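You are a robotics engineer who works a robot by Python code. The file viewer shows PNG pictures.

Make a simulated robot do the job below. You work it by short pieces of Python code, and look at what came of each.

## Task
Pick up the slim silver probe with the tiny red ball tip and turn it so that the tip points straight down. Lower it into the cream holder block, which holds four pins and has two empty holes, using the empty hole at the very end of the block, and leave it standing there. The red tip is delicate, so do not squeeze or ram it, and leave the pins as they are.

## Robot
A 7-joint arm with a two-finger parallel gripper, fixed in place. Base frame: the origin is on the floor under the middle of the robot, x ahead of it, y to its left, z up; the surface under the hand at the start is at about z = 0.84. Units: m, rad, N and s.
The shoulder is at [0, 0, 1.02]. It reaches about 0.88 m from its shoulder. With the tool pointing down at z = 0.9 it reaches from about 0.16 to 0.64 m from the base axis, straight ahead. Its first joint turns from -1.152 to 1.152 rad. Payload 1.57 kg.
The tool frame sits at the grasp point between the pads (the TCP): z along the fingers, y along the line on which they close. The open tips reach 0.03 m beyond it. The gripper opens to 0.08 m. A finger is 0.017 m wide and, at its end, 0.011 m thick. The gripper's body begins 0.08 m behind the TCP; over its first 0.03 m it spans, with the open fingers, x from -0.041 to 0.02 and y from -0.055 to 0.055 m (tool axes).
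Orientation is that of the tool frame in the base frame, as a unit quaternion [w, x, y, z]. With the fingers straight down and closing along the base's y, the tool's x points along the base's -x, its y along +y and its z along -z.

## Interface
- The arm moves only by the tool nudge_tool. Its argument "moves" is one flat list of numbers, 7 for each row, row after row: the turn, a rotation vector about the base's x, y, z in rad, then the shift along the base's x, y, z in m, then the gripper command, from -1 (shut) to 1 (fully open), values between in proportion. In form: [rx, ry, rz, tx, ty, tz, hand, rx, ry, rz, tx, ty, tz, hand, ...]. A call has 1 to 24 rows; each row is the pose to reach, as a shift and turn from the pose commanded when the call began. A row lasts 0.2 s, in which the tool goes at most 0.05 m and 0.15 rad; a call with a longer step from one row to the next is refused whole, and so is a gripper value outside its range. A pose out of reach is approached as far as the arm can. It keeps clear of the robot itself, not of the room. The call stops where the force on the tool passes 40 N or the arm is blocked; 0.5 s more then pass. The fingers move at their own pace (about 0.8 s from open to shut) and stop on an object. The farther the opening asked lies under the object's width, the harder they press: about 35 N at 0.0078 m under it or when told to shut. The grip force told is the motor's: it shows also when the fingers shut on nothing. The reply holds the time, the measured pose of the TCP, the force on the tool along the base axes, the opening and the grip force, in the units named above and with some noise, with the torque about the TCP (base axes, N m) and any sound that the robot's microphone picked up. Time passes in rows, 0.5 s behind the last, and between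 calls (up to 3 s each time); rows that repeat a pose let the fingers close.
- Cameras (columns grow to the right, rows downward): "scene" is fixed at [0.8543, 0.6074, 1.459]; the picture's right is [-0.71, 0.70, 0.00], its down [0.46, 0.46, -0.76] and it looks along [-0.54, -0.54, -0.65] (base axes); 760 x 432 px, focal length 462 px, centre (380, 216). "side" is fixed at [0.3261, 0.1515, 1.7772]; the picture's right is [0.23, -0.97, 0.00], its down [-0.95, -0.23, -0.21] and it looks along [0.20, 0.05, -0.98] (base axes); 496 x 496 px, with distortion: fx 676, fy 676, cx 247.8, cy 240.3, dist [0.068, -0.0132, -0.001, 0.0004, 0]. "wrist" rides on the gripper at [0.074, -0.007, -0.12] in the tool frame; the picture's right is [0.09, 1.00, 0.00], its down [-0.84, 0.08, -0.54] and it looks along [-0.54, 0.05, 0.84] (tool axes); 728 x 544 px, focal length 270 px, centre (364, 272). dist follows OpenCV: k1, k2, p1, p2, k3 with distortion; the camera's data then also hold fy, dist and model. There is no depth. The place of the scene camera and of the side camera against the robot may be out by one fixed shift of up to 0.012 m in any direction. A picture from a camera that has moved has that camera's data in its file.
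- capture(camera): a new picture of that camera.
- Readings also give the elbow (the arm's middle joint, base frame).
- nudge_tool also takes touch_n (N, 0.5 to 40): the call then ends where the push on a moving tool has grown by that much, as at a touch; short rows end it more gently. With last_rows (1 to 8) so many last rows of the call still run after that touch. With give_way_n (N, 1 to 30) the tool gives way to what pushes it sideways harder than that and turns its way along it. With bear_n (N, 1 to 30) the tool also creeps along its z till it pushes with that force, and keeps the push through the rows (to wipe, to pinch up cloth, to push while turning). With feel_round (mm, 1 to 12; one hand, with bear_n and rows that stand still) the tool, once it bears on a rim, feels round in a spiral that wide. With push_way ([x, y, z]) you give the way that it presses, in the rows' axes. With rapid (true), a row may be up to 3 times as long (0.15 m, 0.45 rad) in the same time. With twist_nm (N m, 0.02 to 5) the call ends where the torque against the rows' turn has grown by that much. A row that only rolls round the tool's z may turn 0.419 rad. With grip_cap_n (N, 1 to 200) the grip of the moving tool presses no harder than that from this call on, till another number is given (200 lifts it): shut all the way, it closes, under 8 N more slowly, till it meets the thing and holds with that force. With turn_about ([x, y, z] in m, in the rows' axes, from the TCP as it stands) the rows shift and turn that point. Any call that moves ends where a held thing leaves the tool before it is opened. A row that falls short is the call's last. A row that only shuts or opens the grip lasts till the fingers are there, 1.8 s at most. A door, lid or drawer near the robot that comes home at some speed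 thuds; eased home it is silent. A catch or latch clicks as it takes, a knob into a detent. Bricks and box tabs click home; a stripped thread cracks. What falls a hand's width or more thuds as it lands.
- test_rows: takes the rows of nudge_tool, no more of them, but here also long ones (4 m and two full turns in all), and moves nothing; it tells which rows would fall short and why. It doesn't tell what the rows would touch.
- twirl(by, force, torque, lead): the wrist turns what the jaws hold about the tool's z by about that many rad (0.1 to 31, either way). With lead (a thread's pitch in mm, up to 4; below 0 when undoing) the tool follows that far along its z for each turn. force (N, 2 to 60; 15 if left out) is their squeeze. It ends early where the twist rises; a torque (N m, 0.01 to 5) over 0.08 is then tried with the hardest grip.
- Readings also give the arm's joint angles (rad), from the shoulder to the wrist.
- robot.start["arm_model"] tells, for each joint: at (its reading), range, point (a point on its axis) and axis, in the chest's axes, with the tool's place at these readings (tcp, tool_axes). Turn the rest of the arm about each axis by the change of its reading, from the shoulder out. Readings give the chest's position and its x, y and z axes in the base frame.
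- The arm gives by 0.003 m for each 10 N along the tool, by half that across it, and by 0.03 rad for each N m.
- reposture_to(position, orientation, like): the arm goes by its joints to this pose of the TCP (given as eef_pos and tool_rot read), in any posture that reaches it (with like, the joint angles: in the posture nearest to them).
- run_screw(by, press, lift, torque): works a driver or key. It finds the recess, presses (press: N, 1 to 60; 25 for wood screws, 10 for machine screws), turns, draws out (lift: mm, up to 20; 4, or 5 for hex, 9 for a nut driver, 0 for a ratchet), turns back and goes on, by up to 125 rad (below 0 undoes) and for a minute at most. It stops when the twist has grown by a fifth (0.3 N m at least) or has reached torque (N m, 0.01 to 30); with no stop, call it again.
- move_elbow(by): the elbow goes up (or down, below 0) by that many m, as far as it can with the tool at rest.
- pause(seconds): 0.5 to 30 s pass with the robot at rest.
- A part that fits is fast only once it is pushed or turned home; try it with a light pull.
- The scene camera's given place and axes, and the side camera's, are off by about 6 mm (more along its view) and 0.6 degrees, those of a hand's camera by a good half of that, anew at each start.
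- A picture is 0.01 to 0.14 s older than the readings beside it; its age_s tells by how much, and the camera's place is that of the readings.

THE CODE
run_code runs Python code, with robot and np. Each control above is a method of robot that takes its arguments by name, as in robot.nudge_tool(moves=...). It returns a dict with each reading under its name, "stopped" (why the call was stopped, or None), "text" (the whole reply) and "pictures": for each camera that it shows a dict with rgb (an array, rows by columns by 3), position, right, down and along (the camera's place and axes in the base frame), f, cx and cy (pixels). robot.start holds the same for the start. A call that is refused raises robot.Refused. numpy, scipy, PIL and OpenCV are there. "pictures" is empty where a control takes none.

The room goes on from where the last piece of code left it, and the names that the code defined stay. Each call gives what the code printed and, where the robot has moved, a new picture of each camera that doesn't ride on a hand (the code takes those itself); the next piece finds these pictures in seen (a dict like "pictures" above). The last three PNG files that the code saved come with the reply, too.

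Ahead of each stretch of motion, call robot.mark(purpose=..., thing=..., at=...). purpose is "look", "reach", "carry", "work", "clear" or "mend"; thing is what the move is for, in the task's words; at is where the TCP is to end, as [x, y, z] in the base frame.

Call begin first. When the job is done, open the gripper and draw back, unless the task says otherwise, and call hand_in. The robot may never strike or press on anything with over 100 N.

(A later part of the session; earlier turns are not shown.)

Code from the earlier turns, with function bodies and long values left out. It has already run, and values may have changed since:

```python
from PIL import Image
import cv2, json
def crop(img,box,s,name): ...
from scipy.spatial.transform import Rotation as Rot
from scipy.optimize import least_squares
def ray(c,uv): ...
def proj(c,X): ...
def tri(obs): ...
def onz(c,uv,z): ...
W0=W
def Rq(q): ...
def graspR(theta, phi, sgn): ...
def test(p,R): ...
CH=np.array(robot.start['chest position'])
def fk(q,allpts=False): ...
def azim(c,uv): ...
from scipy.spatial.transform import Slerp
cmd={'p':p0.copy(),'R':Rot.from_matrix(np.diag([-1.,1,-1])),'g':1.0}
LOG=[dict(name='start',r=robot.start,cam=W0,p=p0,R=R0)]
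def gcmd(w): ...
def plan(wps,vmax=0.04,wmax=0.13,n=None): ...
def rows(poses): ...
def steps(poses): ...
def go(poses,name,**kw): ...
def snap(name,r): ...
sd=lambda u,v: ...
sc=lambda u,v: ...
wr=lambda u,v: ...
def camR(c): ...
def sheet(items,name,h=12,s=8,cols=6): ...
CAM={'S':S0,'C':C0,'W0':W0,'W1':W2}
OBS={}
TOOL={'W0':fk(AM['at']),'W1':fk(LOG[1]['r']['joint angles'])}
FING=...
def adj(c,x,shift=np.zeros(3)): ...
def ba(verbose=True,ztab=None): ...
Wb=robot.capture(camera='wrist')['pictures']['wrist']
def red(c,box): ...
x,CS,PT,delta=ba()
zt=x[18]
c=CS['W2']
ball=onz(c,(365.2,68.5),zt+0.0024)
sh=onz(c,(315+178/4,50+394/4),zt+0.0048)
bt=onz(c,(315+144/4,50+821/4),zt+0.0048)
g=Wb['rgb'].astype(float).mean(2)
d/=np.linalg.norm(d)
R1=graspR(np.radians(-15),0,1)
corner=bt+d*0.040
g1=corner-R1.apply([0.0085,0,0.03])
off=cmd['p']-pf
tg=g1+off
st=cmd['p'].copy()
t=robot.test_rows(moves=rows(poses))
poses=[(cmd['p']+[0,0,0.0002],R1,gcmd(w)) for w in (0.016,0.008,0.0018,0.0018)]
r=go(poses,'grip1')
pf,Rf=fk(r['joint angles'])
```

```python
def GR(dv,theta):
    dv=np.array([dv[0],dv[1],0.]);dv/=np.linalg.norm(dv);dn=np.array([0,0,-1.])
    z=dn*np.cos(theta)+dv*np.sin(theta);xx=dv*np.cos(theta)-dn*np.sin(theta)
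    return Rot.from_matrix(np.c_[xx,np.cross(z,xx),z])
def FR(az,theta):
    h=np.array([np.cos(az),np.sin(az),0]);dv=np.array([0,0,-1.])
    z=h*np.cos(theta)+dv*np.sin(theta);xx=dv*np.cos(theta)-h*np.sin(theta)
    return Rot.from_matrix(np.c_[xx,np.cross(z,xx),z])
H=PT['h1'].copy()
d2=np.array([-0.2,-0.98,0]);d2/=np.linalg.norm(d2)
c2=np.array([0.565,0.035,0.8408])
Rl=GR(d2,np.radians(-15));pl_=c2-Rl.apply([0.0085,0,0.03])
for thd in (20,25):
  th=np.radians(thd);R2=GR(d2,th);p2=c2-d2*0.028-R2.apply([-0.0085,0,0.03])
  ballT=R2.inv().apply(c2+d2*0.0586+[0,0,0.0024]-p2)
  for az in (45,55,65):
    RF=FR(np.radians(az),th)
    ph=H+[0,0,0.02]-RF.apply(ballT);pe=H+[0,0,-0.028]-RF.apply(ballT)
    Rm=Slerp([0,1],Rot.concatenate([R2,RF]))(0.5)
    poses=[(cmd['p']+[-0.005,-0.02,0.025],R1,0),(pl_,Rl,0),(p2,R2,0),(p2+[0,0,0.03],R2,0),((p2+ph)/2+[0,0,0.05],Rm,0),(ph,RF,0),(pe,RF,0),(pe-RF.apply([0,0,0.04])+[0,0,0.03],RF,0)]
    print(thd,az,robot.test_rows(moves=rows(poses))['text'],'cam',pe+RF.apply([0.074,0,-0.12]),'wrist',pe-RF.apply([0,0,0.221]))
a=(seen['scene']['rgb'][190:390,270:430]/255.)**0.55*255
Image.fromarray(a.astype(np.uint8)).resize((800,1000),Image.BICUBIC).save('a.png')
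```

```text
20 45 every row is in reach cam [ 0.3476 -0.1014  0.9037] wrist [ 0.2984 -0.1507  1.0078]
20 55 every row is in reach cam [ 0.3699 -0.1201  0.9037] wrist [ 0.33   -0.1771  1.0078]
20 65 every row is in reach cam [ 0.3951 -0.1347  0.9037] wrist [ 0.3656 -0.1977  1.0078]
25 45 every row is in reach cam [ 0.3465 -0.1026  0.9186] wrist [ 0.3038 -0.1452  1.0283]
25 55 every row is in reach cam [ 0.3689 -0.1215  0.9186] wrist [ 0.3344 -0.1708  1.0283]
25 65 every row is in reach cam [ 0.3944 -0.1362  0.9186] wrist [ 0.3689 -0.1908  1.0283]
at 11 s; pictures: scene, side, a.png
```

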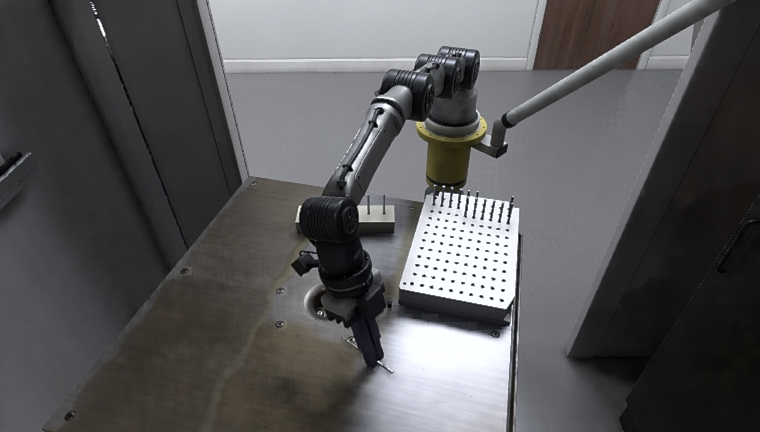

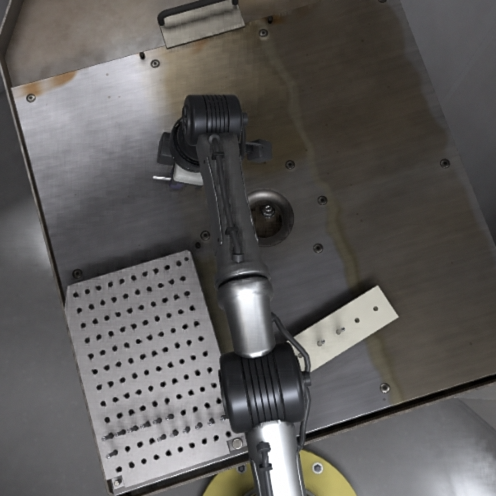

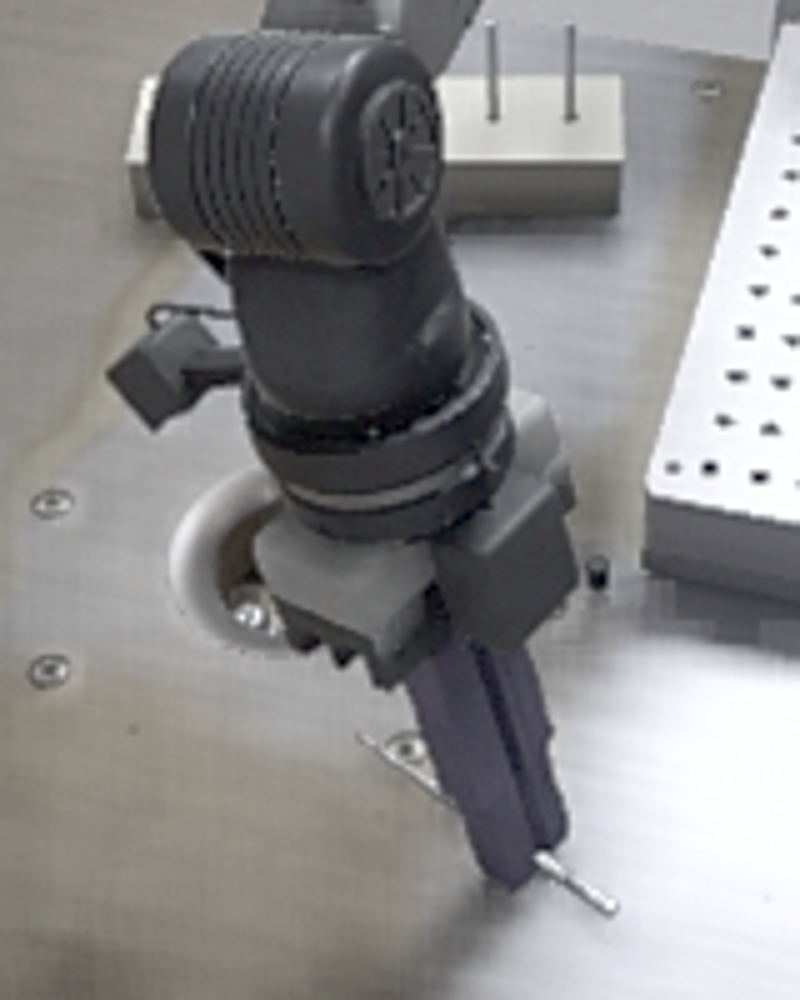

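```python
st=cmd['p'].copy();g=cmd['g']
sl=Slerp([0,1],Rot.concatenate([R1,Rl]))
tl=pl_+[0.0005,0,0.0005]
def at(f,dz): 
    p=st+(tl-st)*f;p[2]=tl[2]+dz;return (p,sl(f),g)
poses=[at(f,dz) for f,dz in ((0,0.004),(0.015,0.013),(0.07,0.022),(0.17,0.028),(0.3,0.031),(0.44,0.032),(0.58,0.031),(0.72,0.028),(0.84,0.023),(0.93,0.017),(0.98,0.010),(1,0.004))]
print(steps(poses))
t=robot.test_rows(moves=rows(poses));print(t['text'])
if 'every row' in t['text']:
    robot.mark(purpose='carry',thing='silver probe',at=[float(v) for v in pl_])
    r=go(poses,'carry1')
    pf,Rf=fk(r['joint angles']);print(pf,cmd['p'],(Rf*cmd['R'].inv()).as_rotvec(),pf+Rf.apply([0.0085,0,0.03]),LOG[-1]['cam']['position'])
    print(red(LOG[-2]['cam'],(350,100,400,150)),red(LOG[-1]['cam'],(350,100,400,150)))
```

```text
(np.float64(0.04047552365627385), 0.046805343682573615)
every row is in reach
time_s: 14.1
eef_pos: [0.565, 0.035, 0.8752]
tool_rot: [0.098, -0.628, 0.768, 0.083]
ft_force: [0.8, 0.4, -1.9]
wrist_torque: [0.03, 0.02, 0.02]
gripper_width: 0.0044
grasp_force: 6.8
joint angles: [0.037, 0.812, 0.14, 1.23, 0.318, 0.946, -1.593]
elbow: [0.3023, -0.0106, 1.2308]
joints allow a turn about the tool's z of: [4.538, -1.396]
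chest position: [0.0005, 0.0001, 1.0209]
chest axes: [[1.0, 0.0, 0.0], [0.0, 1.0, 0.0], [0.0, 0.0, 1.0]]
[0.5658 0.0354 0.8751] [0.5656 0.0354 0.8765] [-0.0018  0.0052  0.0023] [0.5656 0.0349 0.8439] [ 0.5523 -0.0669  0.9738]
[376.1516 124.6221] [375.8844 124.7474]
at 14 s; pictures: scene, side, w.png
```

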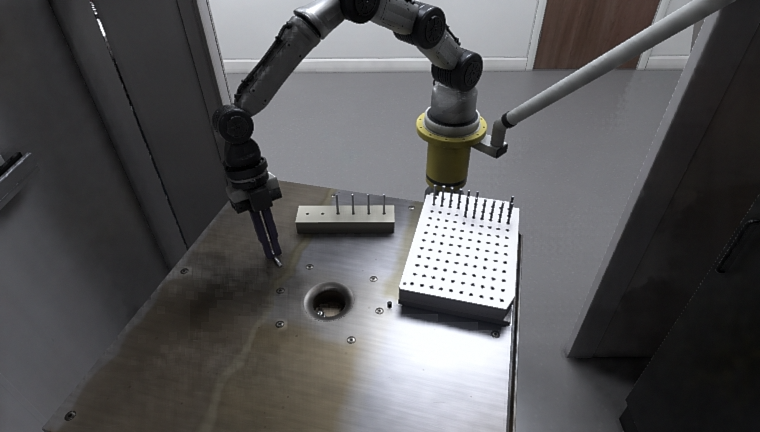

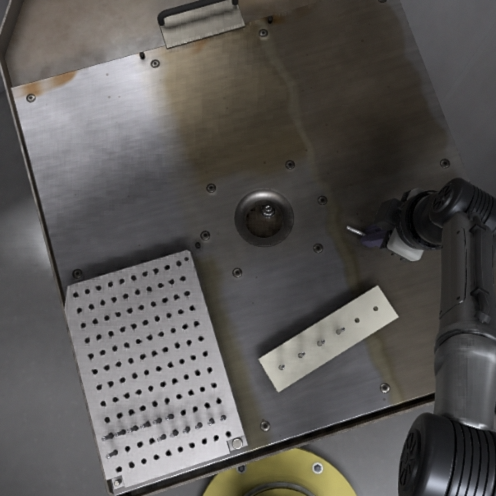

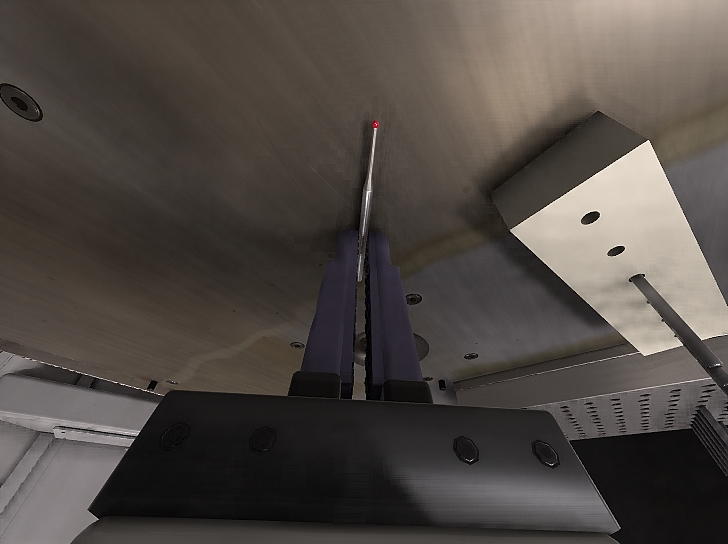

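```python
st=cmd['p'].copy()
poses=[(st-[0,0,dz],Rl,g) for dz in (0.0012,0.0024,0.0033,0.004,0.0046,0.0052,0.0058,0.0064,0.007,0.0076,0.0082)]
r=go(poses,'set1',touch_n=2.5)
pf,Rf=fk(r['joint angles']);print(pf,cmd['p'],pf+Rf.apply([0.0085,0,0.03]),LOG[-1]['cam']['position'])
print(red(LOG[-1]['cam'],(350,100,400,150)))
```

```text
time_s: 16.0
eef_pos: [0.5643, 0.0346, 0.8717]
tool_rot: [0.102, -0.628, 0.767, 0.084]
ft_force: [0.7, -0.7, -0.3]
wrist_torque: [-0.01, 0.01, 0.0]
gripper_width: 0.0044
grasp_force: 6.6
joint angles: [0.038, 0.808, 0.147, 1.239, 0.328, 0.93, -1.607]
elbow: [0.2983, -0.0113, 1.2299]
joints allow a turn about the tool's z of: [4.538, -1.396]
chest position: [0.0005, 0.0001, 1.0209]
chest axes: [[1.0, 0.0, 0.0], [0.0, 1.0, 0.0], [0.0, 0.0, 1.0]]
stopped in row 7: the force on the tool changed by as much as was asked; the commanded pose now lies on the row's line, as far along as the tool got
[0.5651 0.0359 0.8724] [0.5643 0.0346 0.8717] [0.5651 0.0356 0.8412] [ 0.5499 -0.0659  0.9681]
[375.8491 124.887 ]
at 16 s; pictures: scene, side, w.png
```

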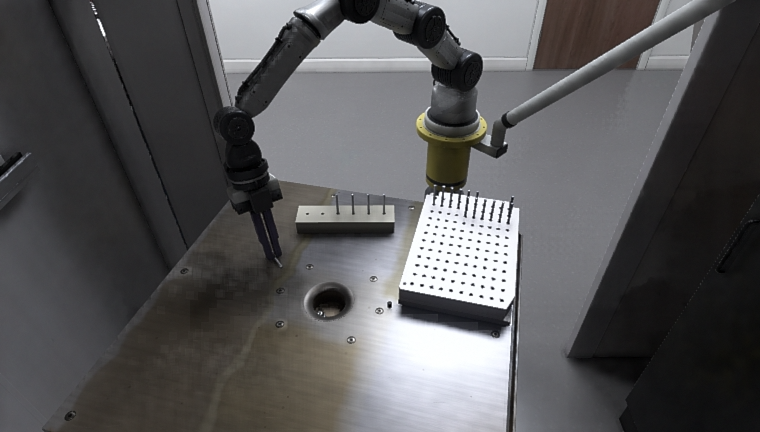

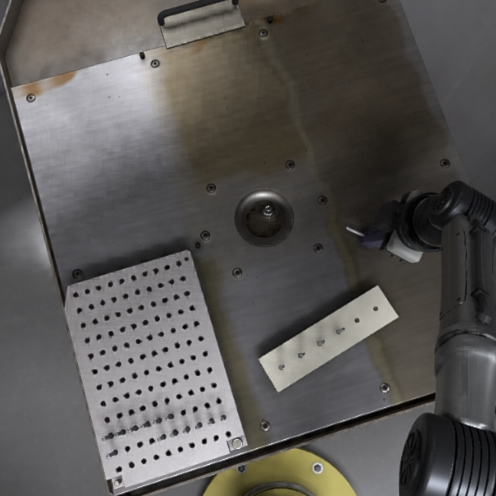

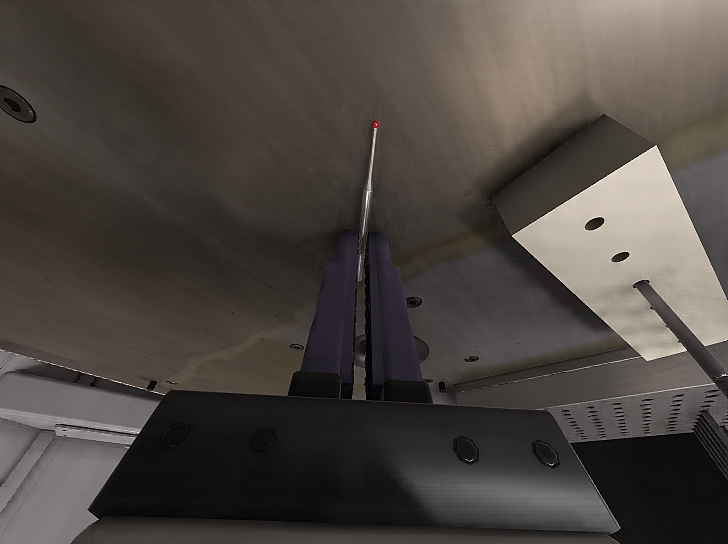

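```python
cmd['p']=np.array([st[0],st[1],0.8722]);cmd['R']=Rl
zc=0.8408
th2=np.radians(20);R2=GR(d2,th2)
cc=np.array([0.5648,0.0352,zc])
p2=cc-d2*0.030-R2.apply([-0.0085,0,0.03])
e0=cmd['p']+Rl.apply([0,0,0.03]);e1=p2+R2.apply([0,0,0.03])
go_=gcmd(0.02)
poses=[(cmd['p'].copy(),Rl,gcmd(0.012))]
for f,cl in ((0.03,0.002),(0.15,0.004),(0.34,0.005),(0.55,0.005),(0.75,0.005),(0.91,0.0045),(1,0.0035)):
    th=np.radians(-15+35*f);R=GR(d2,th);e=e0+(e1-e0)*f;e[2]=zc+0.0005+cl+0.0085*abs(np.sin(th))
    poses.append((e-R.apply([0,0,0.03]),R,go_))
print(steps(poses),p2)
t=robot.test_rows(moves=rows(poses));print(t['text'])
if 'every row' in t['text']:
    robot.mark(purpose='reach',thing='silver probe',at=[float(v) for v in p2])
    r=go(poses,'pre2')
    pf,Rf=fk(r['joint angles']);print(pf,cmd['p'],(Rf*cmd['R'].inv()).as_rotvec(),pf+Rf.apply([-0.0085,0,0.03]),LOG[-1]['cam']['position'])
```

```text
(np.float64(0.00675884962264945), 0.12828170002158323) [0.5713 0.0668 0.8719]
every row is in reach
time_s: 18.3
eef_pos: [0.5702, 0.067, 0.8757]
tool_rot: [-0.136, -0.624, 0.762, -0.11]
ft_force: [-0.3, 0.3, 0.0]
wrist_torque: [0.0, -0.01, 0.0]
gripper_width: 0.0205
grasp_force: 0.0
joint angles: [-0.237, 0.998, 0.049, 0.986, -0.332, 1.278, -1.011]
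elbow: [0.3211, 0.0805, 1.1837]
joints allow a turn about the tool's z of: [4.014, -1.92]
chest position: [0.0005, 0.0001, 1.0209]
chest axes: [[1.0, 0.0, 0.0], [0.0, 1.0, 0.0], [0.0, 0.0, 1.0]]
[0.571  0.0672 0.8774] [0.5713 0.0668 0.8759] [-0.0024  0.0004  0.0029] [0.5705 0.0649 0.8463] [0.5725 0.0393 1.0156]
at 18 s; pictures: scene, side, w.png
```

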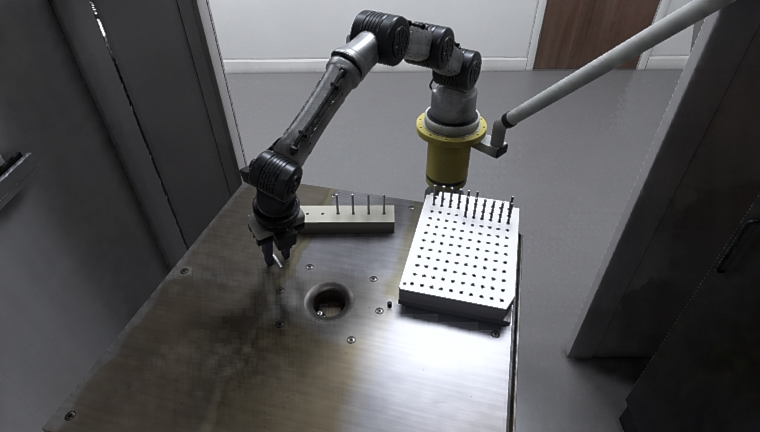

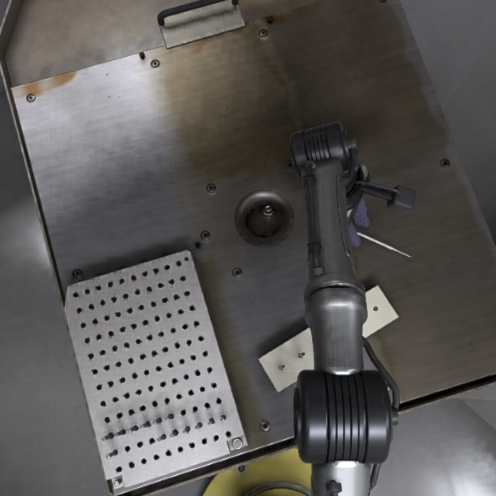

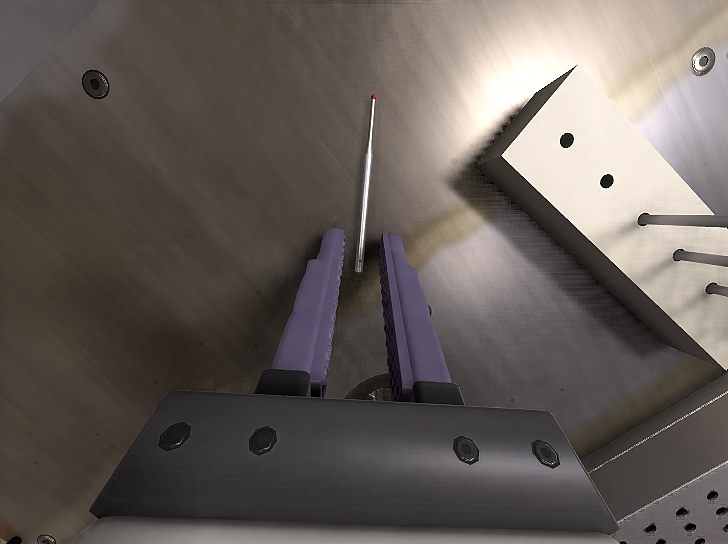

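```python
byname={L['name']:L for L in LOG}
def addview(n,name):
    L=byname[name] if name in byname else [l for l in LOG if l['name']==name][-1]
    CAM[n]=L['cam'];pf,Rf=fk(L['r']['joint angles']);TOOL[n]=((pf+L['p'])/2,Slerp([0,1],Rot.concatenate([Rf,L['R']]))(0.5))
addview('W3','grip1');addview('W4','carry1');addview('W5','set1');addview('W6','pre2')
def pred(n,k): return proj(adj(CAM[n],x[:6],-delta),PT[k])
want={'W3':['s4','s5','s10','s11','pl'],'W4':['h1','h2','cA','cB','s8','s1','s2','s6'],'W5':['h1','h2','cA','cB','s8','s1','s2','s6'],'W6':['h1','h2','cA','cB','s8','s7']}
items=[(k+' '+n,CAM[n]['rgb'],np.round(pred(n,k),1)) for n,ks in want.items() for k in ks]
for it in items: print(it[0],it[2])
sheet(items[:15],'a.png',h=20,s=6,cols=5);sheet(items[15:],'b.png',h=20,s=6,cols=5)
```

```text
s4 W3 [383.3 155.5]
s5 W3 [533.3 170.4]
s10 W3 [107.  276.3]
s11 W3 [508.3 348.5]
pl W3 [645.8 267. ]
h1 W4 [589.  219.3]
h2 W4 [614.6 251.5]
cA W4 [508.4 231.7]
cB W4 [646.5 142.2]
s8 W4 [ 28.2 107.2]
s1 W4 [413.6 299.2]
s2 W4 [327.4 310.3]
s6 W4 [471.4 355.7]
h1 W5 [592.9 226.1]
h2 W5 [619.  258.9]
cA W5 [508.9 238.3]
cB W5 [655. 147.]
s8 W5 [ 10.3 106.7]
s1 W5 [411.7 303.8]
s2 W5 [323.9 314.2]
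s6 W5 [470.7 360.1]
h1 W6 [570.  138.1]
h2 W6 [610.  178.7]
cA W6 [503.4 154.1]
cB W6 [581.5  61.1]
s8 W6 [98.5 83.4]
s7 W6 [706.6  58.9]
at 18 s; pictures: a.png, b.png
```

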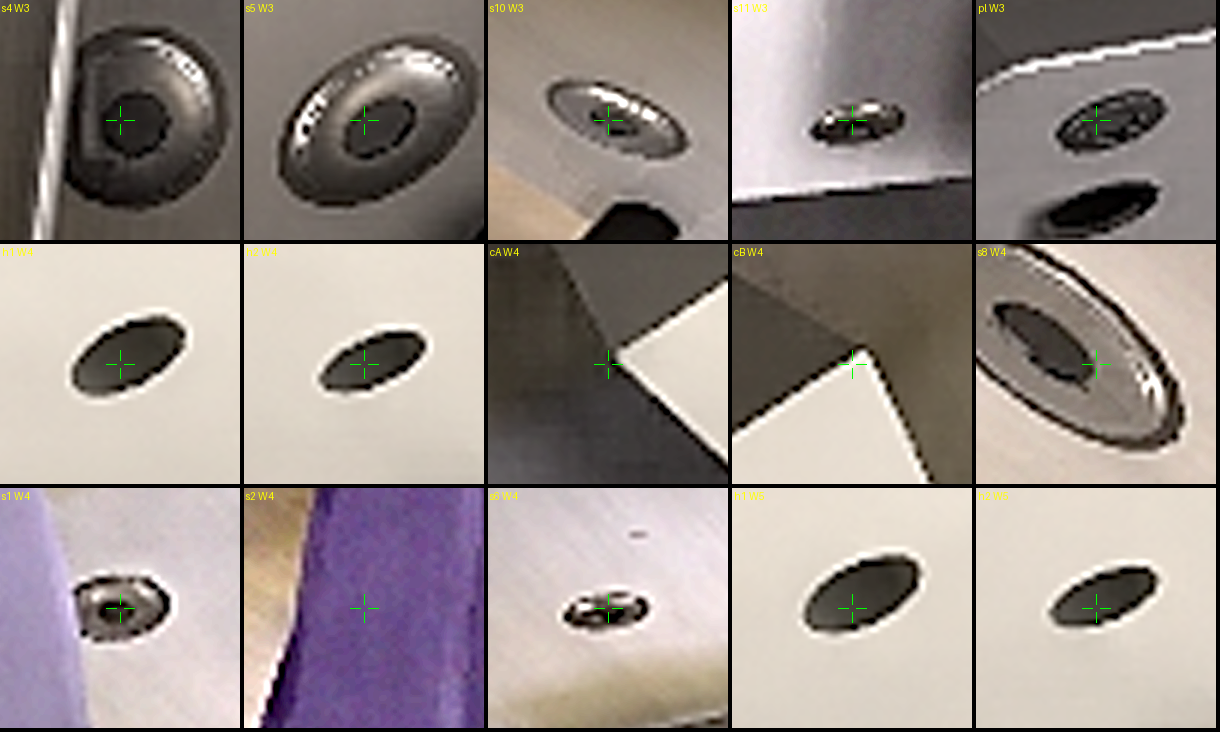

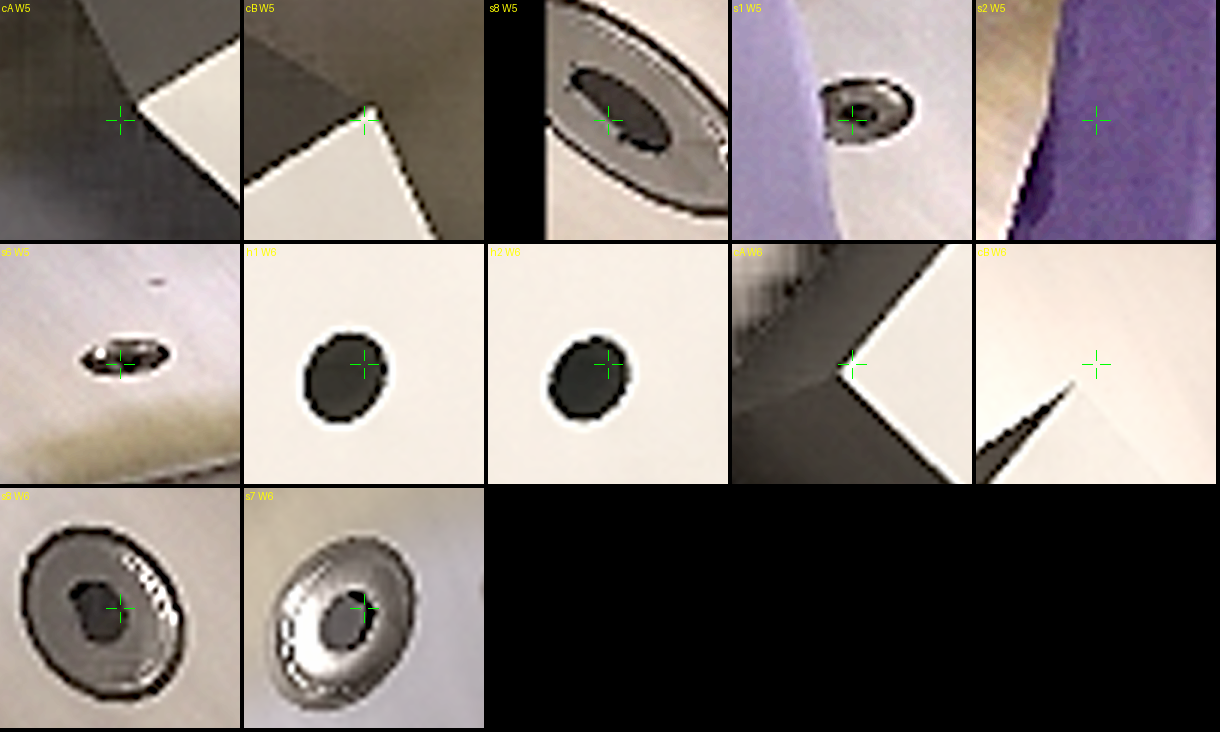

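```python
def blob(c,uv,h=14):
    x0,y0=int(uv[0])-h,int(uv[1])-h;g=c['rgb'][y0:y0+2*h,x0:x0+2*h].astype(float).mean(2)
    hi=np.percentile(g,70);lo=np.percentile(g,2);w=np.clip((hi-g)/(hi-lo),0,1);w=np.clip((w-0.25)/0.4,0,1)
    n,lab=cv2.connectedComponents((w>0).astype(np.uint8));sz=[(w*(lab==i)).sum()/(1+np.hypot(*(np.argwhere(lab==i).mean(0)-h))/4) if i else 0 for i in range(n)]
    w=w*(lab==int(np.argmax(sz)));yy,xx=np.mgrid[y0:y0+2*h,x0:x0+2*h]
    return np.array([(w*xx).sum()/w.sum()+.5,(w*yy).sum()/w.sum()+.5])
ctr={ # centres read from the sheets (sheet px), tile origin removed below
('s4','W3'):(137,120),('s5','W3'):(378,121),('s10','W3'):(618,120),('s11','W3'):(858,124),('pl','W3'):(1111,122),
('cA','W4'):(615,355),('cB','W4'):(864,346),('s8','W4'):(1046,341),('s1','W4'):(119,608),('s6','W4'):(606,611),
('cA','W5'):(136,106),('cB','W5'):(373,104),('s8','W5'):(621,107),('s1','W5'):(863,111),('s6','W5'):(125,357),
('cA','W6'):(836,372),('cB','W6'):(1075,381),('s8','W6'):(103,614),('s7','W6'):(343,623)}
for lab,img,uv in items:
    k,n=lab.split()
    if (k,n) in ctr:
        a=np.array(ctr[(k,n)],float)%244-120;OBS[k][n]=uv+a/6
    elif k[0]=='h': OBS[k][n]=blob(CAM[n],uv)
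for k in ('h1','h2'): 
    print(OBS[k]['W0'],blob(W0,OBS[k]['W0'],8));OBS[k]['W0']=blob(W0,OBS[k]['W0'],8)
def ba2(verbose=True):
    keys=list(OBS);views=[n for n in CAM if n[0]=='W']
    X0=[PT[k] if k in PT else tri([(CAM[n],u) for n,u in OBS[k].items()])[0] for k in keys]
    NV=24;NP=NV+6*len(views)
    Tn=np.array([0.0744,-0.0071,-0.12]);Rn=TOOL['W0'][1].inv()*camR(W0)
    def tool(x,n):
        i=NV+6*views.index(n);c=CAM[n];R=camR(c)*Rn.inv();p=c['position']-delta-R.apply(Tn)
        wc=p-R.apply([0,0,0.15]);R2=Rot.from_rotvec(x[i+3:i+6])*R
        return wc+x[i:i+3]+R2.apply([0,0,0.15]),R2
    def cams(x):
        o={}
        for n,c in CAM.items():
            if n[0]=='W':
                p,R=tool(x,n);cc=dict(c);cc['position']=p+R.apply(Tn);cc['right'],cc['down'],cc['along']=(R*Rn).as_matrix().T;o[n]=adj(cc,x[:6])
            else: o[n]=adj(c,x[6:12] if n[0]=='S' else x[12:18])
        return o
    def res(x,lab=False):
        cs=cams(x);X=x[NP:].reshape(-1,3);out=[];labs=[];D=dict(zip(keys,X))
        for k,Xi in zip(keys,X):
            for n,u in OBS[k].items():
                e=proj(cs[n],Xi)-u;out+=list(e/(0.2 if k[0]=='h' else 0.4));labs.append((k,n,e))
            if k[0]=='s' : out.append((Xi[2]-x[18]-0.0007)/0.0005)
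            if k[0] in 't' or k[:2]=='bb': out.append((Xi[2]-x[18])/0.0002)
            if k[0] in 'hc': out.append((Xi[2]-x[19])/0.00005)
        for n,sg,w,u in FING:
            p,R=tool(x,n);e=proj(cs[n],p+R.apply([0.0085+x[20],sg*(w/2+x[21]),0.03+x[22]]))-u;out+=list(e/0.7);labs.append(('fing',n,e))
        for n,xx in TOUCH:
            p,R=tool(x,n);out.append(((p+R.apply([xx,0,0.03]))[2]-x[18]-x[23]-0.0001)/0.0003)
        out+=list(x[0:3]/[0.003,0.003,0.005])+list(x[3:6]/0.005)+list(x[6:9]/0.01)+list(x[9:12]/0.01)+list(x[12:15]/0.01)+list(x[15:18]/0.01)
        out+=[x[20]/0.001,(x[21]-0.001)/0.001,(x[22]+0.001)/0.0015,x[23]/0.0007,(x[18]-0.84)/0.01]
        out+=list((x[NV:NP].reshape(-1,6)/np.array([.0008]*3+[.004]*3)).ravel())
        return labs if lab else np.array(out)
    x0=np.r_[x[:24],np.zeros(6*len(views)),np.ravel(X0)]
    s=least_squares(res,x0,loss='soft_l1',x_scale='jac')
    cov=np.linalg.inv(s.jac.T@s.jac);sg=np.sqrt(np.diag(cov));y=s.x;PT2=dict(zip(keys,y[NP:].reshape(-1,3)))
    if verbose:
        print('cost',s.cost,len(s.fun)-len(y));print('wrist',y[:6],sg[:6]);print('zt,zb,f',y[18:24],sg[18:24])
        for n,v in zip(views,y[NV:NP].reshape(-1,6)): print(n,v)
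        for k,n,e in res(y,True):
            if np.linalg.norm(e)>0.7: print('  res',k,n,e)
        print('h1',PT2['h1'],'pitch',np.linalg.norm(PT2['h1']-PT2['h2']),'width',np.linalg.norm(PT2['cA']-PT2['cB']),'len',np.linalg.norm(PT2['cA']-PT2['cC']))
    return y,cams(y),PT2,{n:tool(y,n) for n in views}
TOUCH=[('W3',0.0085),('W5',0.0085)]
x,CS,PT,TT=ba2();zt=x[18]
c=CS['W6'];rb=red(c,(350,80,400,120));print(rb)
crop(c['rgb'],(330,85,410,285),5,'a.png')
pT,RT=TT['W6']
ball=onz(c,rb,zt+0.00235);bt=onz(c,(359,271.7),zt+0.0047)
print(ball,bt,np.linalg.norm((ball-bt)[:2]),RT.inv().apply(ball-pT),RT.inv().apply(bt-pT),'corner',pT+RT.apply([-0.0085,0,0.03]))
```

```text
[388.2 134.6] [388.39   134.8323]
[409. 116.] [409.2122 116.0717]
cost 14.822103742125195 134
wrist [ 0.0016 -0.0011  0.0063  0.0027 -0.0027  0.0019] [0.0004 0.0007 0.0009 0.0022 0.0024 0.0024]
zt,zb,f [ 0.8404  0.8708 -0.0001  0.0009 -0.001   0.0001] [0.0008 0.0009 0.0007 0.0003 0.0012 0.0007]
W0 [ 0.0001 -0.0001  0.0002 -0.0013  0.     -0.0003]
W1 [ 0.     -0.0001 -0.0002 -0.0001  0.0011 -0.0003]
W2 [-0.0004 -0.0003  0.0001  0.0008 -0.0009 -0.0018]
W3 [ 0.0007  0.0003 -0.0001 -0.001  -0.0012  0.0001]
W4 [-0.0003  0.0013 -0.001  -0.0007  0.0009  0.0006]
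W5 [ 0.001  -0.0001  0.0009  0.0009 -0.0003 -0.0009]
W6 [-0.001  -0.0005 -0.     -0.0006  0.0013  0.0009]
h1 [0.4655 0.0163 0.8708] pitch 0.0300955334558091 width 0.05008006091681755 len 0.19024783191491806
[374.5585  96.7349]
[ 0.5529 -0.0221  0.8428] [0.5729 0.0743 0.8451] 0.09851889432084121 [0.0739 0.0002 0.0629] [-0.0178 -0.0005  0.0268] corner [0.5705 0.0648 0.8453]
at 18 s; pictures: a.png
```

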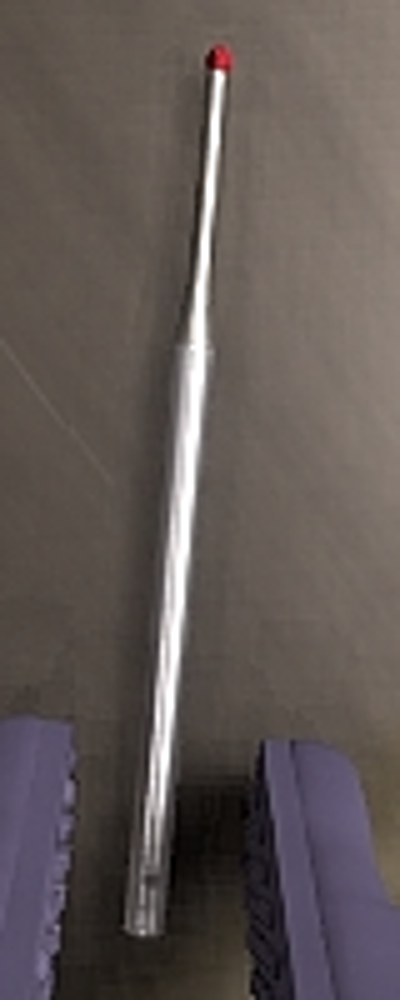

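```python
st=cmd['p'].copy()
poses=[(st-[0,0,dz],R2,go_) for dz in (0.0013,0.0026,0.0036,0.0043,0.0049,0.0055,0.0061,0.0067,0.0073,0.0079,0.0085,0.0091)]
r=go(poses,'touch2',touch_n=3)
pf,Rf=fk(r['joint angles']);print(pf,cmd['p'],pf+Rf.apply([-0.0085,0,0.03]),LOG[-1]['cam']['position'])
addview('W7','touch2')
for k in ('h1','h2'): OBS[k]['W7']=blob(CAM['W7'],pred('W7',k),16)
items=[(k+' W7',CAM['W7']['rgb'],np.round(pred('W7',k),1)) for k in ('h1','h2','cA','cB','s8','s7')]
sheet(items,'a.png',h=20,s=6,cols=5)
```

```text
time_s: 20.4
eef_pos: [0.5691, 0.0671, 0.8709]
tool_rot: [-0.136, -0.624, 0.762, -0.11]
ft_force: [-0.8, 0.2, 0.1]
wrist_torque: [0.03, 0.02, 0.0]
gripper_width: 0.0205
grasp_force: 0.0
joint angles: [-0.237, 1.002, 0.054, 0.99, -0.332, 1.267, -1.009]
elbow: [0.3206, 0.0783, 1.1866]
joints allow a turn about the tool's z of: [4.014, -1.92]
chest position: [0.0005, 0.0001, 1.0209]
chest axes: [[1.0, 0.0, 0.0], [0.0, 1.0, 0.0], [0.0, 0.0, 1.0]]
stopped in row 8: the force on the tool changed by as much as was asked; the commanded pose now lies on the row's line, as far along as the tool got
[0.5703 0.0672 0.8716] [0.5691 0.0671 0.8709] [0.5697 0.0649 0.8405] [0.5714 0.0385 1.0102]
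at 20 s; pictures: scene, side, w.png, a.png
```

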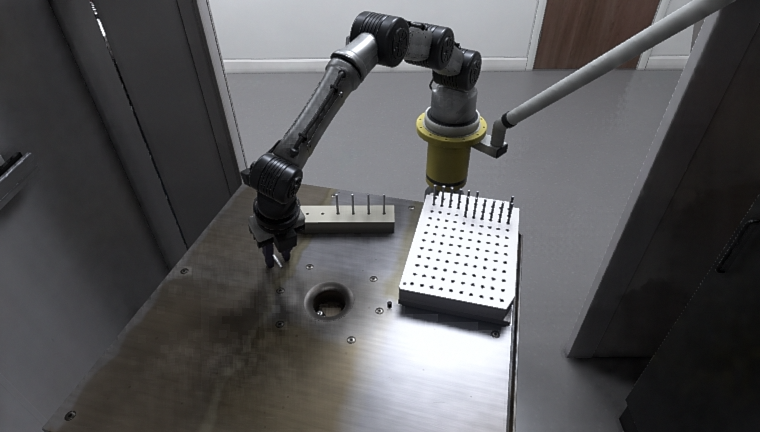

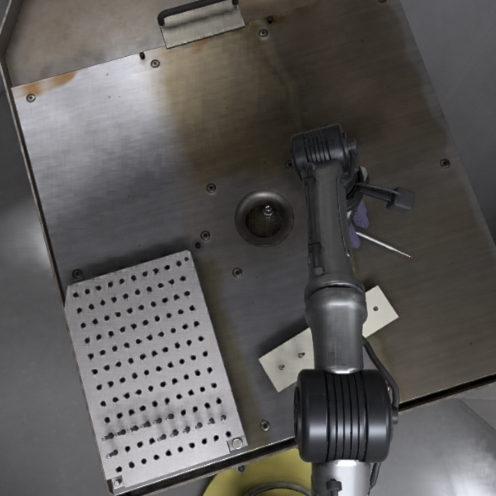

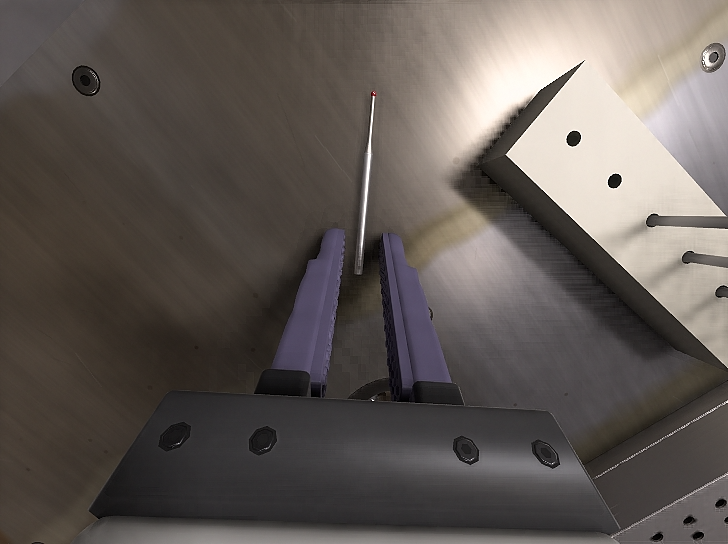

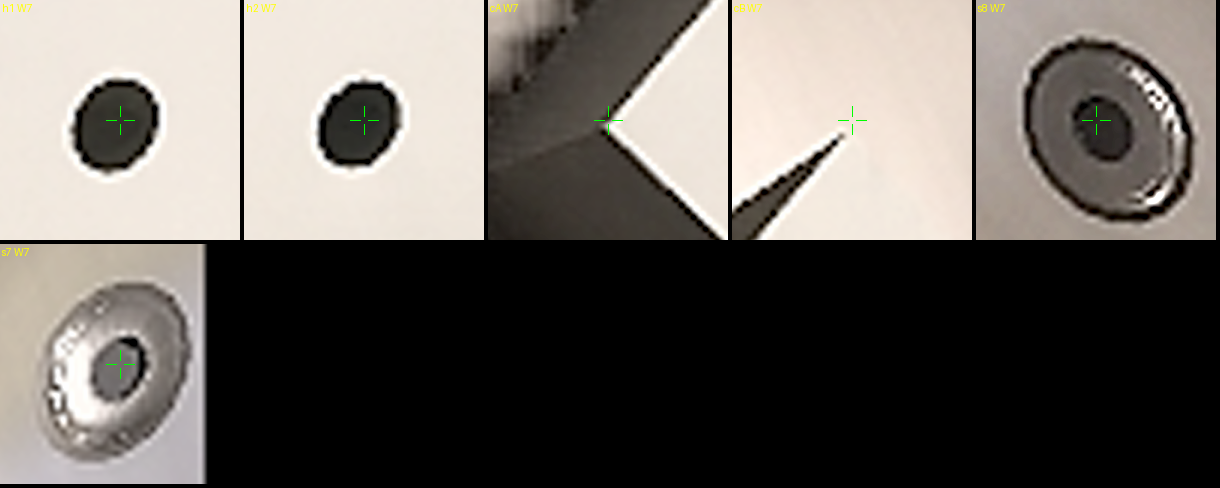

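```python
ctr={'cA':(601,124),'cB':(847,130),'s8':(1108,130),'s7':(118,371)}
for lab,img,uv in items:
    k,n=lab.split()
    if k in ctr: OBS[k][n]=uv+(np.array(ctr[k],float)%244-120)/6
cmd['p']=np.array([st[0],st[1],0.8714]);cmd['R']=R2
poses=[(cmd['p']+[0,0,0.0001],R2,gcmd(w)) for w in (0.012,0.006,0.0008,0.0008)]
r=go(poses,'grip2')
pf,Rf=fk(r['joint angles']);print(pf,pf+Rf.apply([-0.0085,0,0.03]),LOG[-1]['cam']['position'])
crop(LOG[-1]['cam']['rgb'],(325,80,415,290),5,'a.png')
print(red(CAM['W7'],(350,80,400,120)),red(LOG[-1]['cam'],(350,80,400,120)))
for k in ('h1','h2'): print(OBS[k]['W7'],blob(LOG[-1]['cam'],OBS[k]['W7'],16))
```

```text
time_s: 21.6
eef_pos: [0.5691, 0.0671, 0.871]
tool_rot: [-0.136, -0.624, 0.762, -0.11]
ft_force: [0.1, 0.4, 1.3]
mean force: [0.0, -0.25, 0.47]
wrist_torque: [0.03, 0.02, 0.0]
gripper_width: 0.0035
grasp_force: 35.3
joint angles: [-0.237, 1.0, 0.054, 0.99, -0.332, 1.267, -1.009]
elbow: [0.3206, 0.0783, 1.1866]
joints allow a turn about the tool's z of: [4.014, -1.92]
chest position: [0.0005, 0.0001, 1.0209]
chest axes: [[1.0, 0.0, 0.0], [0.0, 1.0, 0.0], [0.0, 0.0, 1.0]]
[0.5706 0.0673 0.8727] [0.5701 0.065  0.8416] [0.5713 0.0385 1.0103]
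[373.9382  94.0462] [373.8367  93.7176]
[573.7534 138.5783] [573.5536 138.6495]
[614.7723 181.0291] [614.5768 181.0685]
at 22 s; pictures: scene, side, w.png, a.png
```

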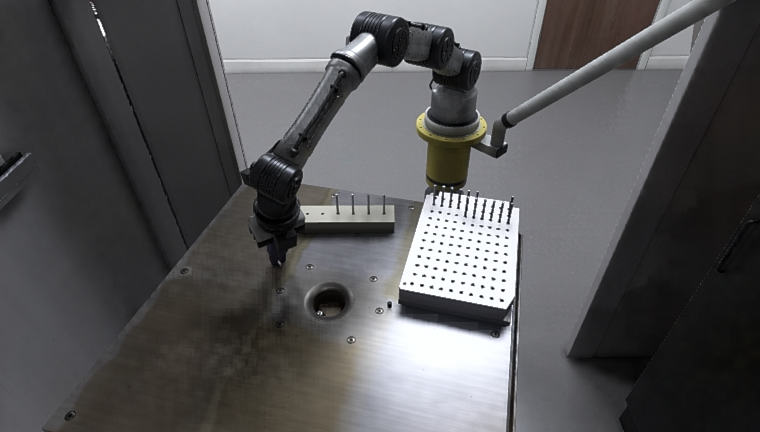

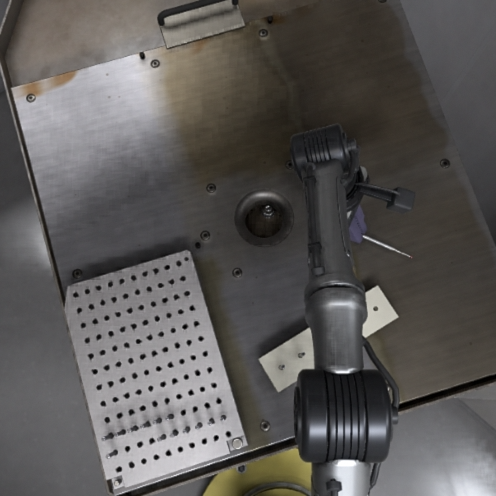

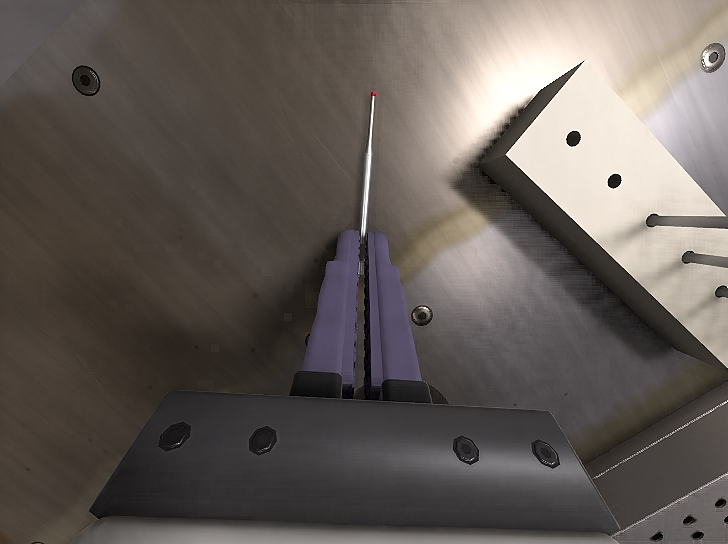

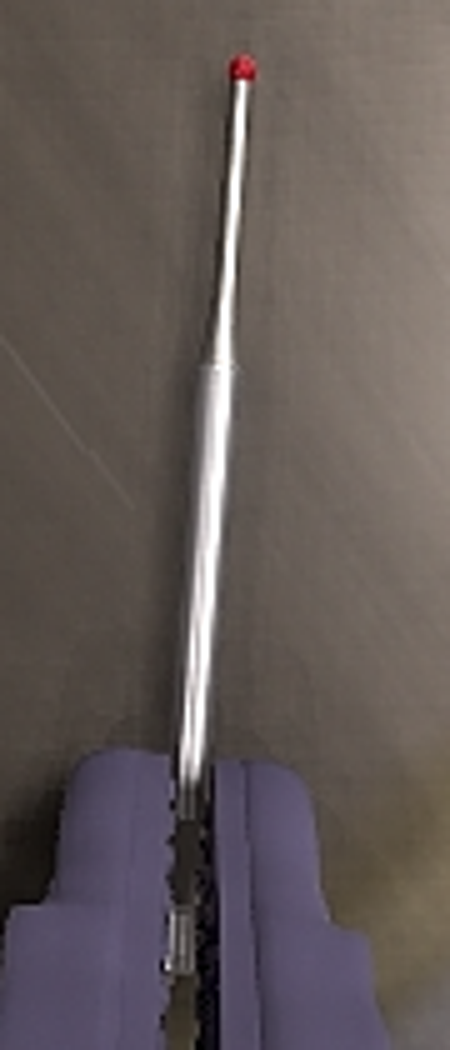

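```python
TOUCH.append(('W7',-0.0085))
x,CS,PT,TT=ba2();zt=x[18]
c=CS['W7'];pT,RT=TT['W7']
rb=red(LOG[-1]['cam'],(350,80,400,120))
ball=onz(c,rb,zt+0.00235);bt=onz(c,(325+180/5,80+972/5),zt+0.0047);bt[2]=ball[2]
ballT=RT.inv().apply(ball-pT);buttT=RT.inv().apply(bt-pT);axT=(ballT-buttT)/np.linalg.norm(ballT-buttT)
ballC=camR(c).inv().apply(ball-c['position']);buttC=camR(c).inv().apply(bt-c['position'])
print(ballT,buttT,np.linalg.norm(ballT-buttT),np.degrees(np.arctan2(axT[2],axT[0])),axT)
H=PT['h1'].copy()
RF=FR(np.radians(55),th2)
a_=RF.apply(axT);RF=Rot.from_rotvec(np.cross(a_,[0,0,-1.]))*RF
print(RF.apply(axT))
b0=cmd['p']+R2.apply(ballT);b1=H+[0,0,0.016]
sl=Slerp([0,1],Rot.concatenate([R2,RF]));g=cmd['g']
N=20
u=np.arange(1,N+1)/N
def sstep(t): t=np.clip(t,0,1);return t*t*(3-2*t)
vv=np.r_[0,0.25,0.6,0.9,np.ones(N-8),0.9,0.65,0.35,0.1];fr=np.cumsum(vv)/vv.sum()
poses=[]
for ui,f in zip(u,fr):
    b=b0+(b1-b0)*sstep((ui-0.1)/0.85)
    b[2]=np.interp(ui,[0,0.05,0.1,0.15,0.2,0.3,0.4,0.55,0.7,0.85,0.95,1],b0[2]+np.array([0,0.004,0.012,0.021,0.029,0.042,0.051,0.058,0.059,0.053,0.046,b1[2]-b0[2]]))
    R=sl(f);poses.append((b-R.apply(ballT),R,g))
for p,R,_ in poses: print(p+R.apply(ballT),p,'cam',p+R.apply([0.085,0,-0.125]),'wr',p-R.apply([0,0,0.221]))
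print(steps(poses));print(robot.test_rows(moves=rows(poses))['text'])
```

```text
cost 16.571535001661402 147
wrist [ 0.0016 -0.0011  0.0064  0.0027 -0.003   0.0019] [0.0004 0.0006 0.0007 0.0021 0.0023 0.0023]
zt,zb,f [ 0.8403  0.8706 -0.0001  0.0009 -0.001   0.0002] [0.0008 0.0008 0.0007 0.0003 0.0012 0.0006]
W0 [ 0.     -0.0001  0.0002 -0.001   0.     -0.0002]
W1 [ 0.0001 -0.     -0.0003 -0.0001  0.0011 -0.0002]
W2 [-0.0003 -0.0003 -0.      0.0008 -0.0009 -0.0018]
W3 [ 0.0007  0.0003 -0.0001 -0.001  -0.0012  0.0001]
W4 [-0.0002  0.0013 -0.0011 -0.0007  0.0011  0.0007]
W5 [ 0.001  -0.0001  0.0008  0.0009 -0.0001 -0.0008]
W6 [-0.0008 -0.0005 -0.0001 -0.0004  0.002   0.0008]
W7 [-0.0002 -0.0001  0.0004 -0.0011 -0.0016  0.0001]
h1 [0.4655 0.0163 0.8706] pitch 0.030093290918901467 width 0.05009397700279592 len 0.19035775491234574
[ 0.0751 -0.0005  0.0583] [-0.0175  0.0007  0.0244] 0.09860296521004767 20.08254187484669 [ 0.9391 -0.0122  0.3433]
[ 0. -0. -1.]
[ 0.5536 -0.022   0.8464] [0.5713 0.0668 0.8755] cam [0.5638 0.0304 1.022 ] wr [0.5864 0.1409 1.0832]
[ 0.5536 -0.022   0.8544] [0.5714 0.066  0.8857] cam [0.5624 0.0263 1.0313] wr [0.5849 0.1352 1.0952]
[ 0.5528 -0.0216  0.8634] [0.5708 0.0643 0.9   ] cam [0.5579 0.0168 1.0429] wr [0.5801 0.1216 1.1132]
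[ 0.5503 -0.0205  0.8714] [0.5685 0.0617 0.9156] cam [0.5496 0.0028 1.0535] wr [0.5712 0.101  1.133 ]
[ 0.5464 -0.0188  0.8779] [0.5644 0.0585 0.9302] cam [ 0.5389 -0.0123  1.0612] wr [0.5591 0.0776 1.1503]
[ 0.5413 -0.0166  0.8844] [0.5587 0.0552 0.9442] cam [ 0.5266 -0.0268  1.0671] wr [0.545  0.0541 1.1648]
[ 0.5353 -0.014   0.8889] [0.5517 0.0516 0.9558] cam [ 0.5131 -0.0406  1.0692] wr [0.5291 0.0306 1.1746]
[ 0.5285 -0.011   0.8934] [0.5434 0.0478 0.9666] cam [ 0.4986 -0.0535  1.0695] wr [0.5118 0.0073 1.1816]
[ 0.5211 -0.0078  0.8957] [0.5343 0.0436 0.9746] cam [ 0.4835 -0.0656  1.0658] wr [ 0.4933 -0.0156  1.1835]
[ 0.5135 -0.0045  0.8981] [0.5245 0.0392 0.9818] cam [ 0.4679 -0.0768  1.0605] wr [ 0.474  -0.0381  1.1826]
[ 0.5057 -0.0011  0.9004] [0.5142 0.0344 0.9882] cam [ 0.4523 -0.087   1.0536] wr [ 0.4543 -0.0597  1.1789]
[0.498  0.0022 0.9007] [0.5037 0.0294 0.9917] cam [ 0.437  -0.0961  1.0432] wr [ 0.4344 -0.0805  1.1705]
[0.4907 0.0054 0.9011] [0.4932 0.024  0.9943] cam [ 0.4221 -0.1042  1.0314] wr [ 0.4148 -0.1003  1.1594]
[0.4839 0.0083 0.9014] [0.4831 0.0182 0.996 ] cam [ 0.4081 -0.1111  1.0184] wr [ 0.3957 -0.1188  1.1457]
[0.4779 0.011  0.8994] [0.4734 0.0121 0.9944] cam [ 0.3952 -0.117   1.0018] wr [ 0.3776 -0.136   1.1274]
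[0.4728 0.0132 0.8974] [0.4646 0.0057 0.9918] cam [ 0.3836 -0.1217  0.9843] wr [ 0.3607 -0.1518  1.1068]
[0.4689 0.0149 0.8954] [ 0.4572 -0.0002  0.9886] cam [ 0.3743 -0.1249  0.9677] wr [ 0.3465 -0.1646  1.0864]
[0.4664 0.016  0.8919] [ 0.4521 -0.0045  0.9837] cam [ 0.3682 -0.1265  0.9533] wr [ 0.3368 -0.1728  1.0686]
[0.4655 0.0163 0.8884] [ 0.4498 -0.0069  0.9792] cam [ 0.3655 -0.1273  0.9438] wr [ 0.3322 -0.177   1.0572]
[0.4655 0.0163 0.8866] [ 0.4494 -0.0077  0.9772] cam [ 0.365  -0.1276  0.9403] wr [ 0.3311 -0.1783  1.0531]
(np.float64(0.016014921027951948), 0.10242762642183563)
every row is in reach
at 22 s; pictures: scene, side
```

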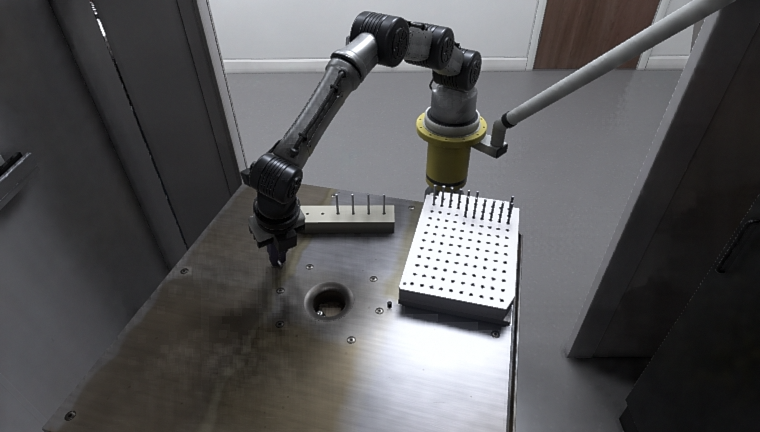

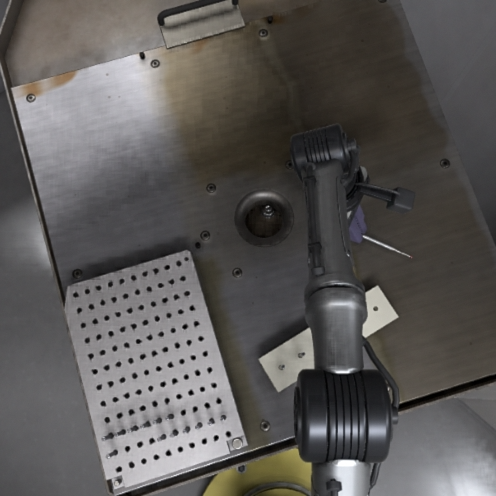

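```python
robot.mark(purpose='carry',thing='silver probe',at=[float(v) for v in H+[0,0,-0.024]-RF.apply(ballT)])
r=go(poses,'hover')
pf,Rf=fk(r['joint angles']);print(pf,cmd['p'],(Rf*cmd['R'].inv()).as_rotvec(),pf+Rf.apply(ballT))
print(red(LOG[-1]['cam'],(350,70,400,120)))
```

```text
time_s: 25.9
eef_pos: [0.4485, -0.0069, 0.9781]
tool_rot: [0.506, -0.375, 0.729, 0.268]
ft_force: [-0.1, -0.4, -1.5]
wrist_torque: [-0.04, 0.03, 0.02]
gripper_width: 0.0035
grasp_force: 34.6
joint angles: [0.494, 0.297, 0.559, 1.794, 1.497, 1.208, -2.604]
elbow: [0.1879, -0.0999, 1.2965]
joints allow a turn about the tool's z of: [5.585, -0.349]
chest position: [0.0005, 0.0001, 1.0209]
chest axes: [[1.0, 0.0, 0.0], [0.0, 1.0, 0.0], [0.0, 0.0, 1.0]]
[ 0.4488 -0.0071  0.9782] [ 0.4494 -0.0077  0.9772] [-0.0023  0.0008 -0.0008] [0.4649 0.0168 0.8875]
[374.9168  94.4044]
at 26 s; pictures: scene, side, w.png
```

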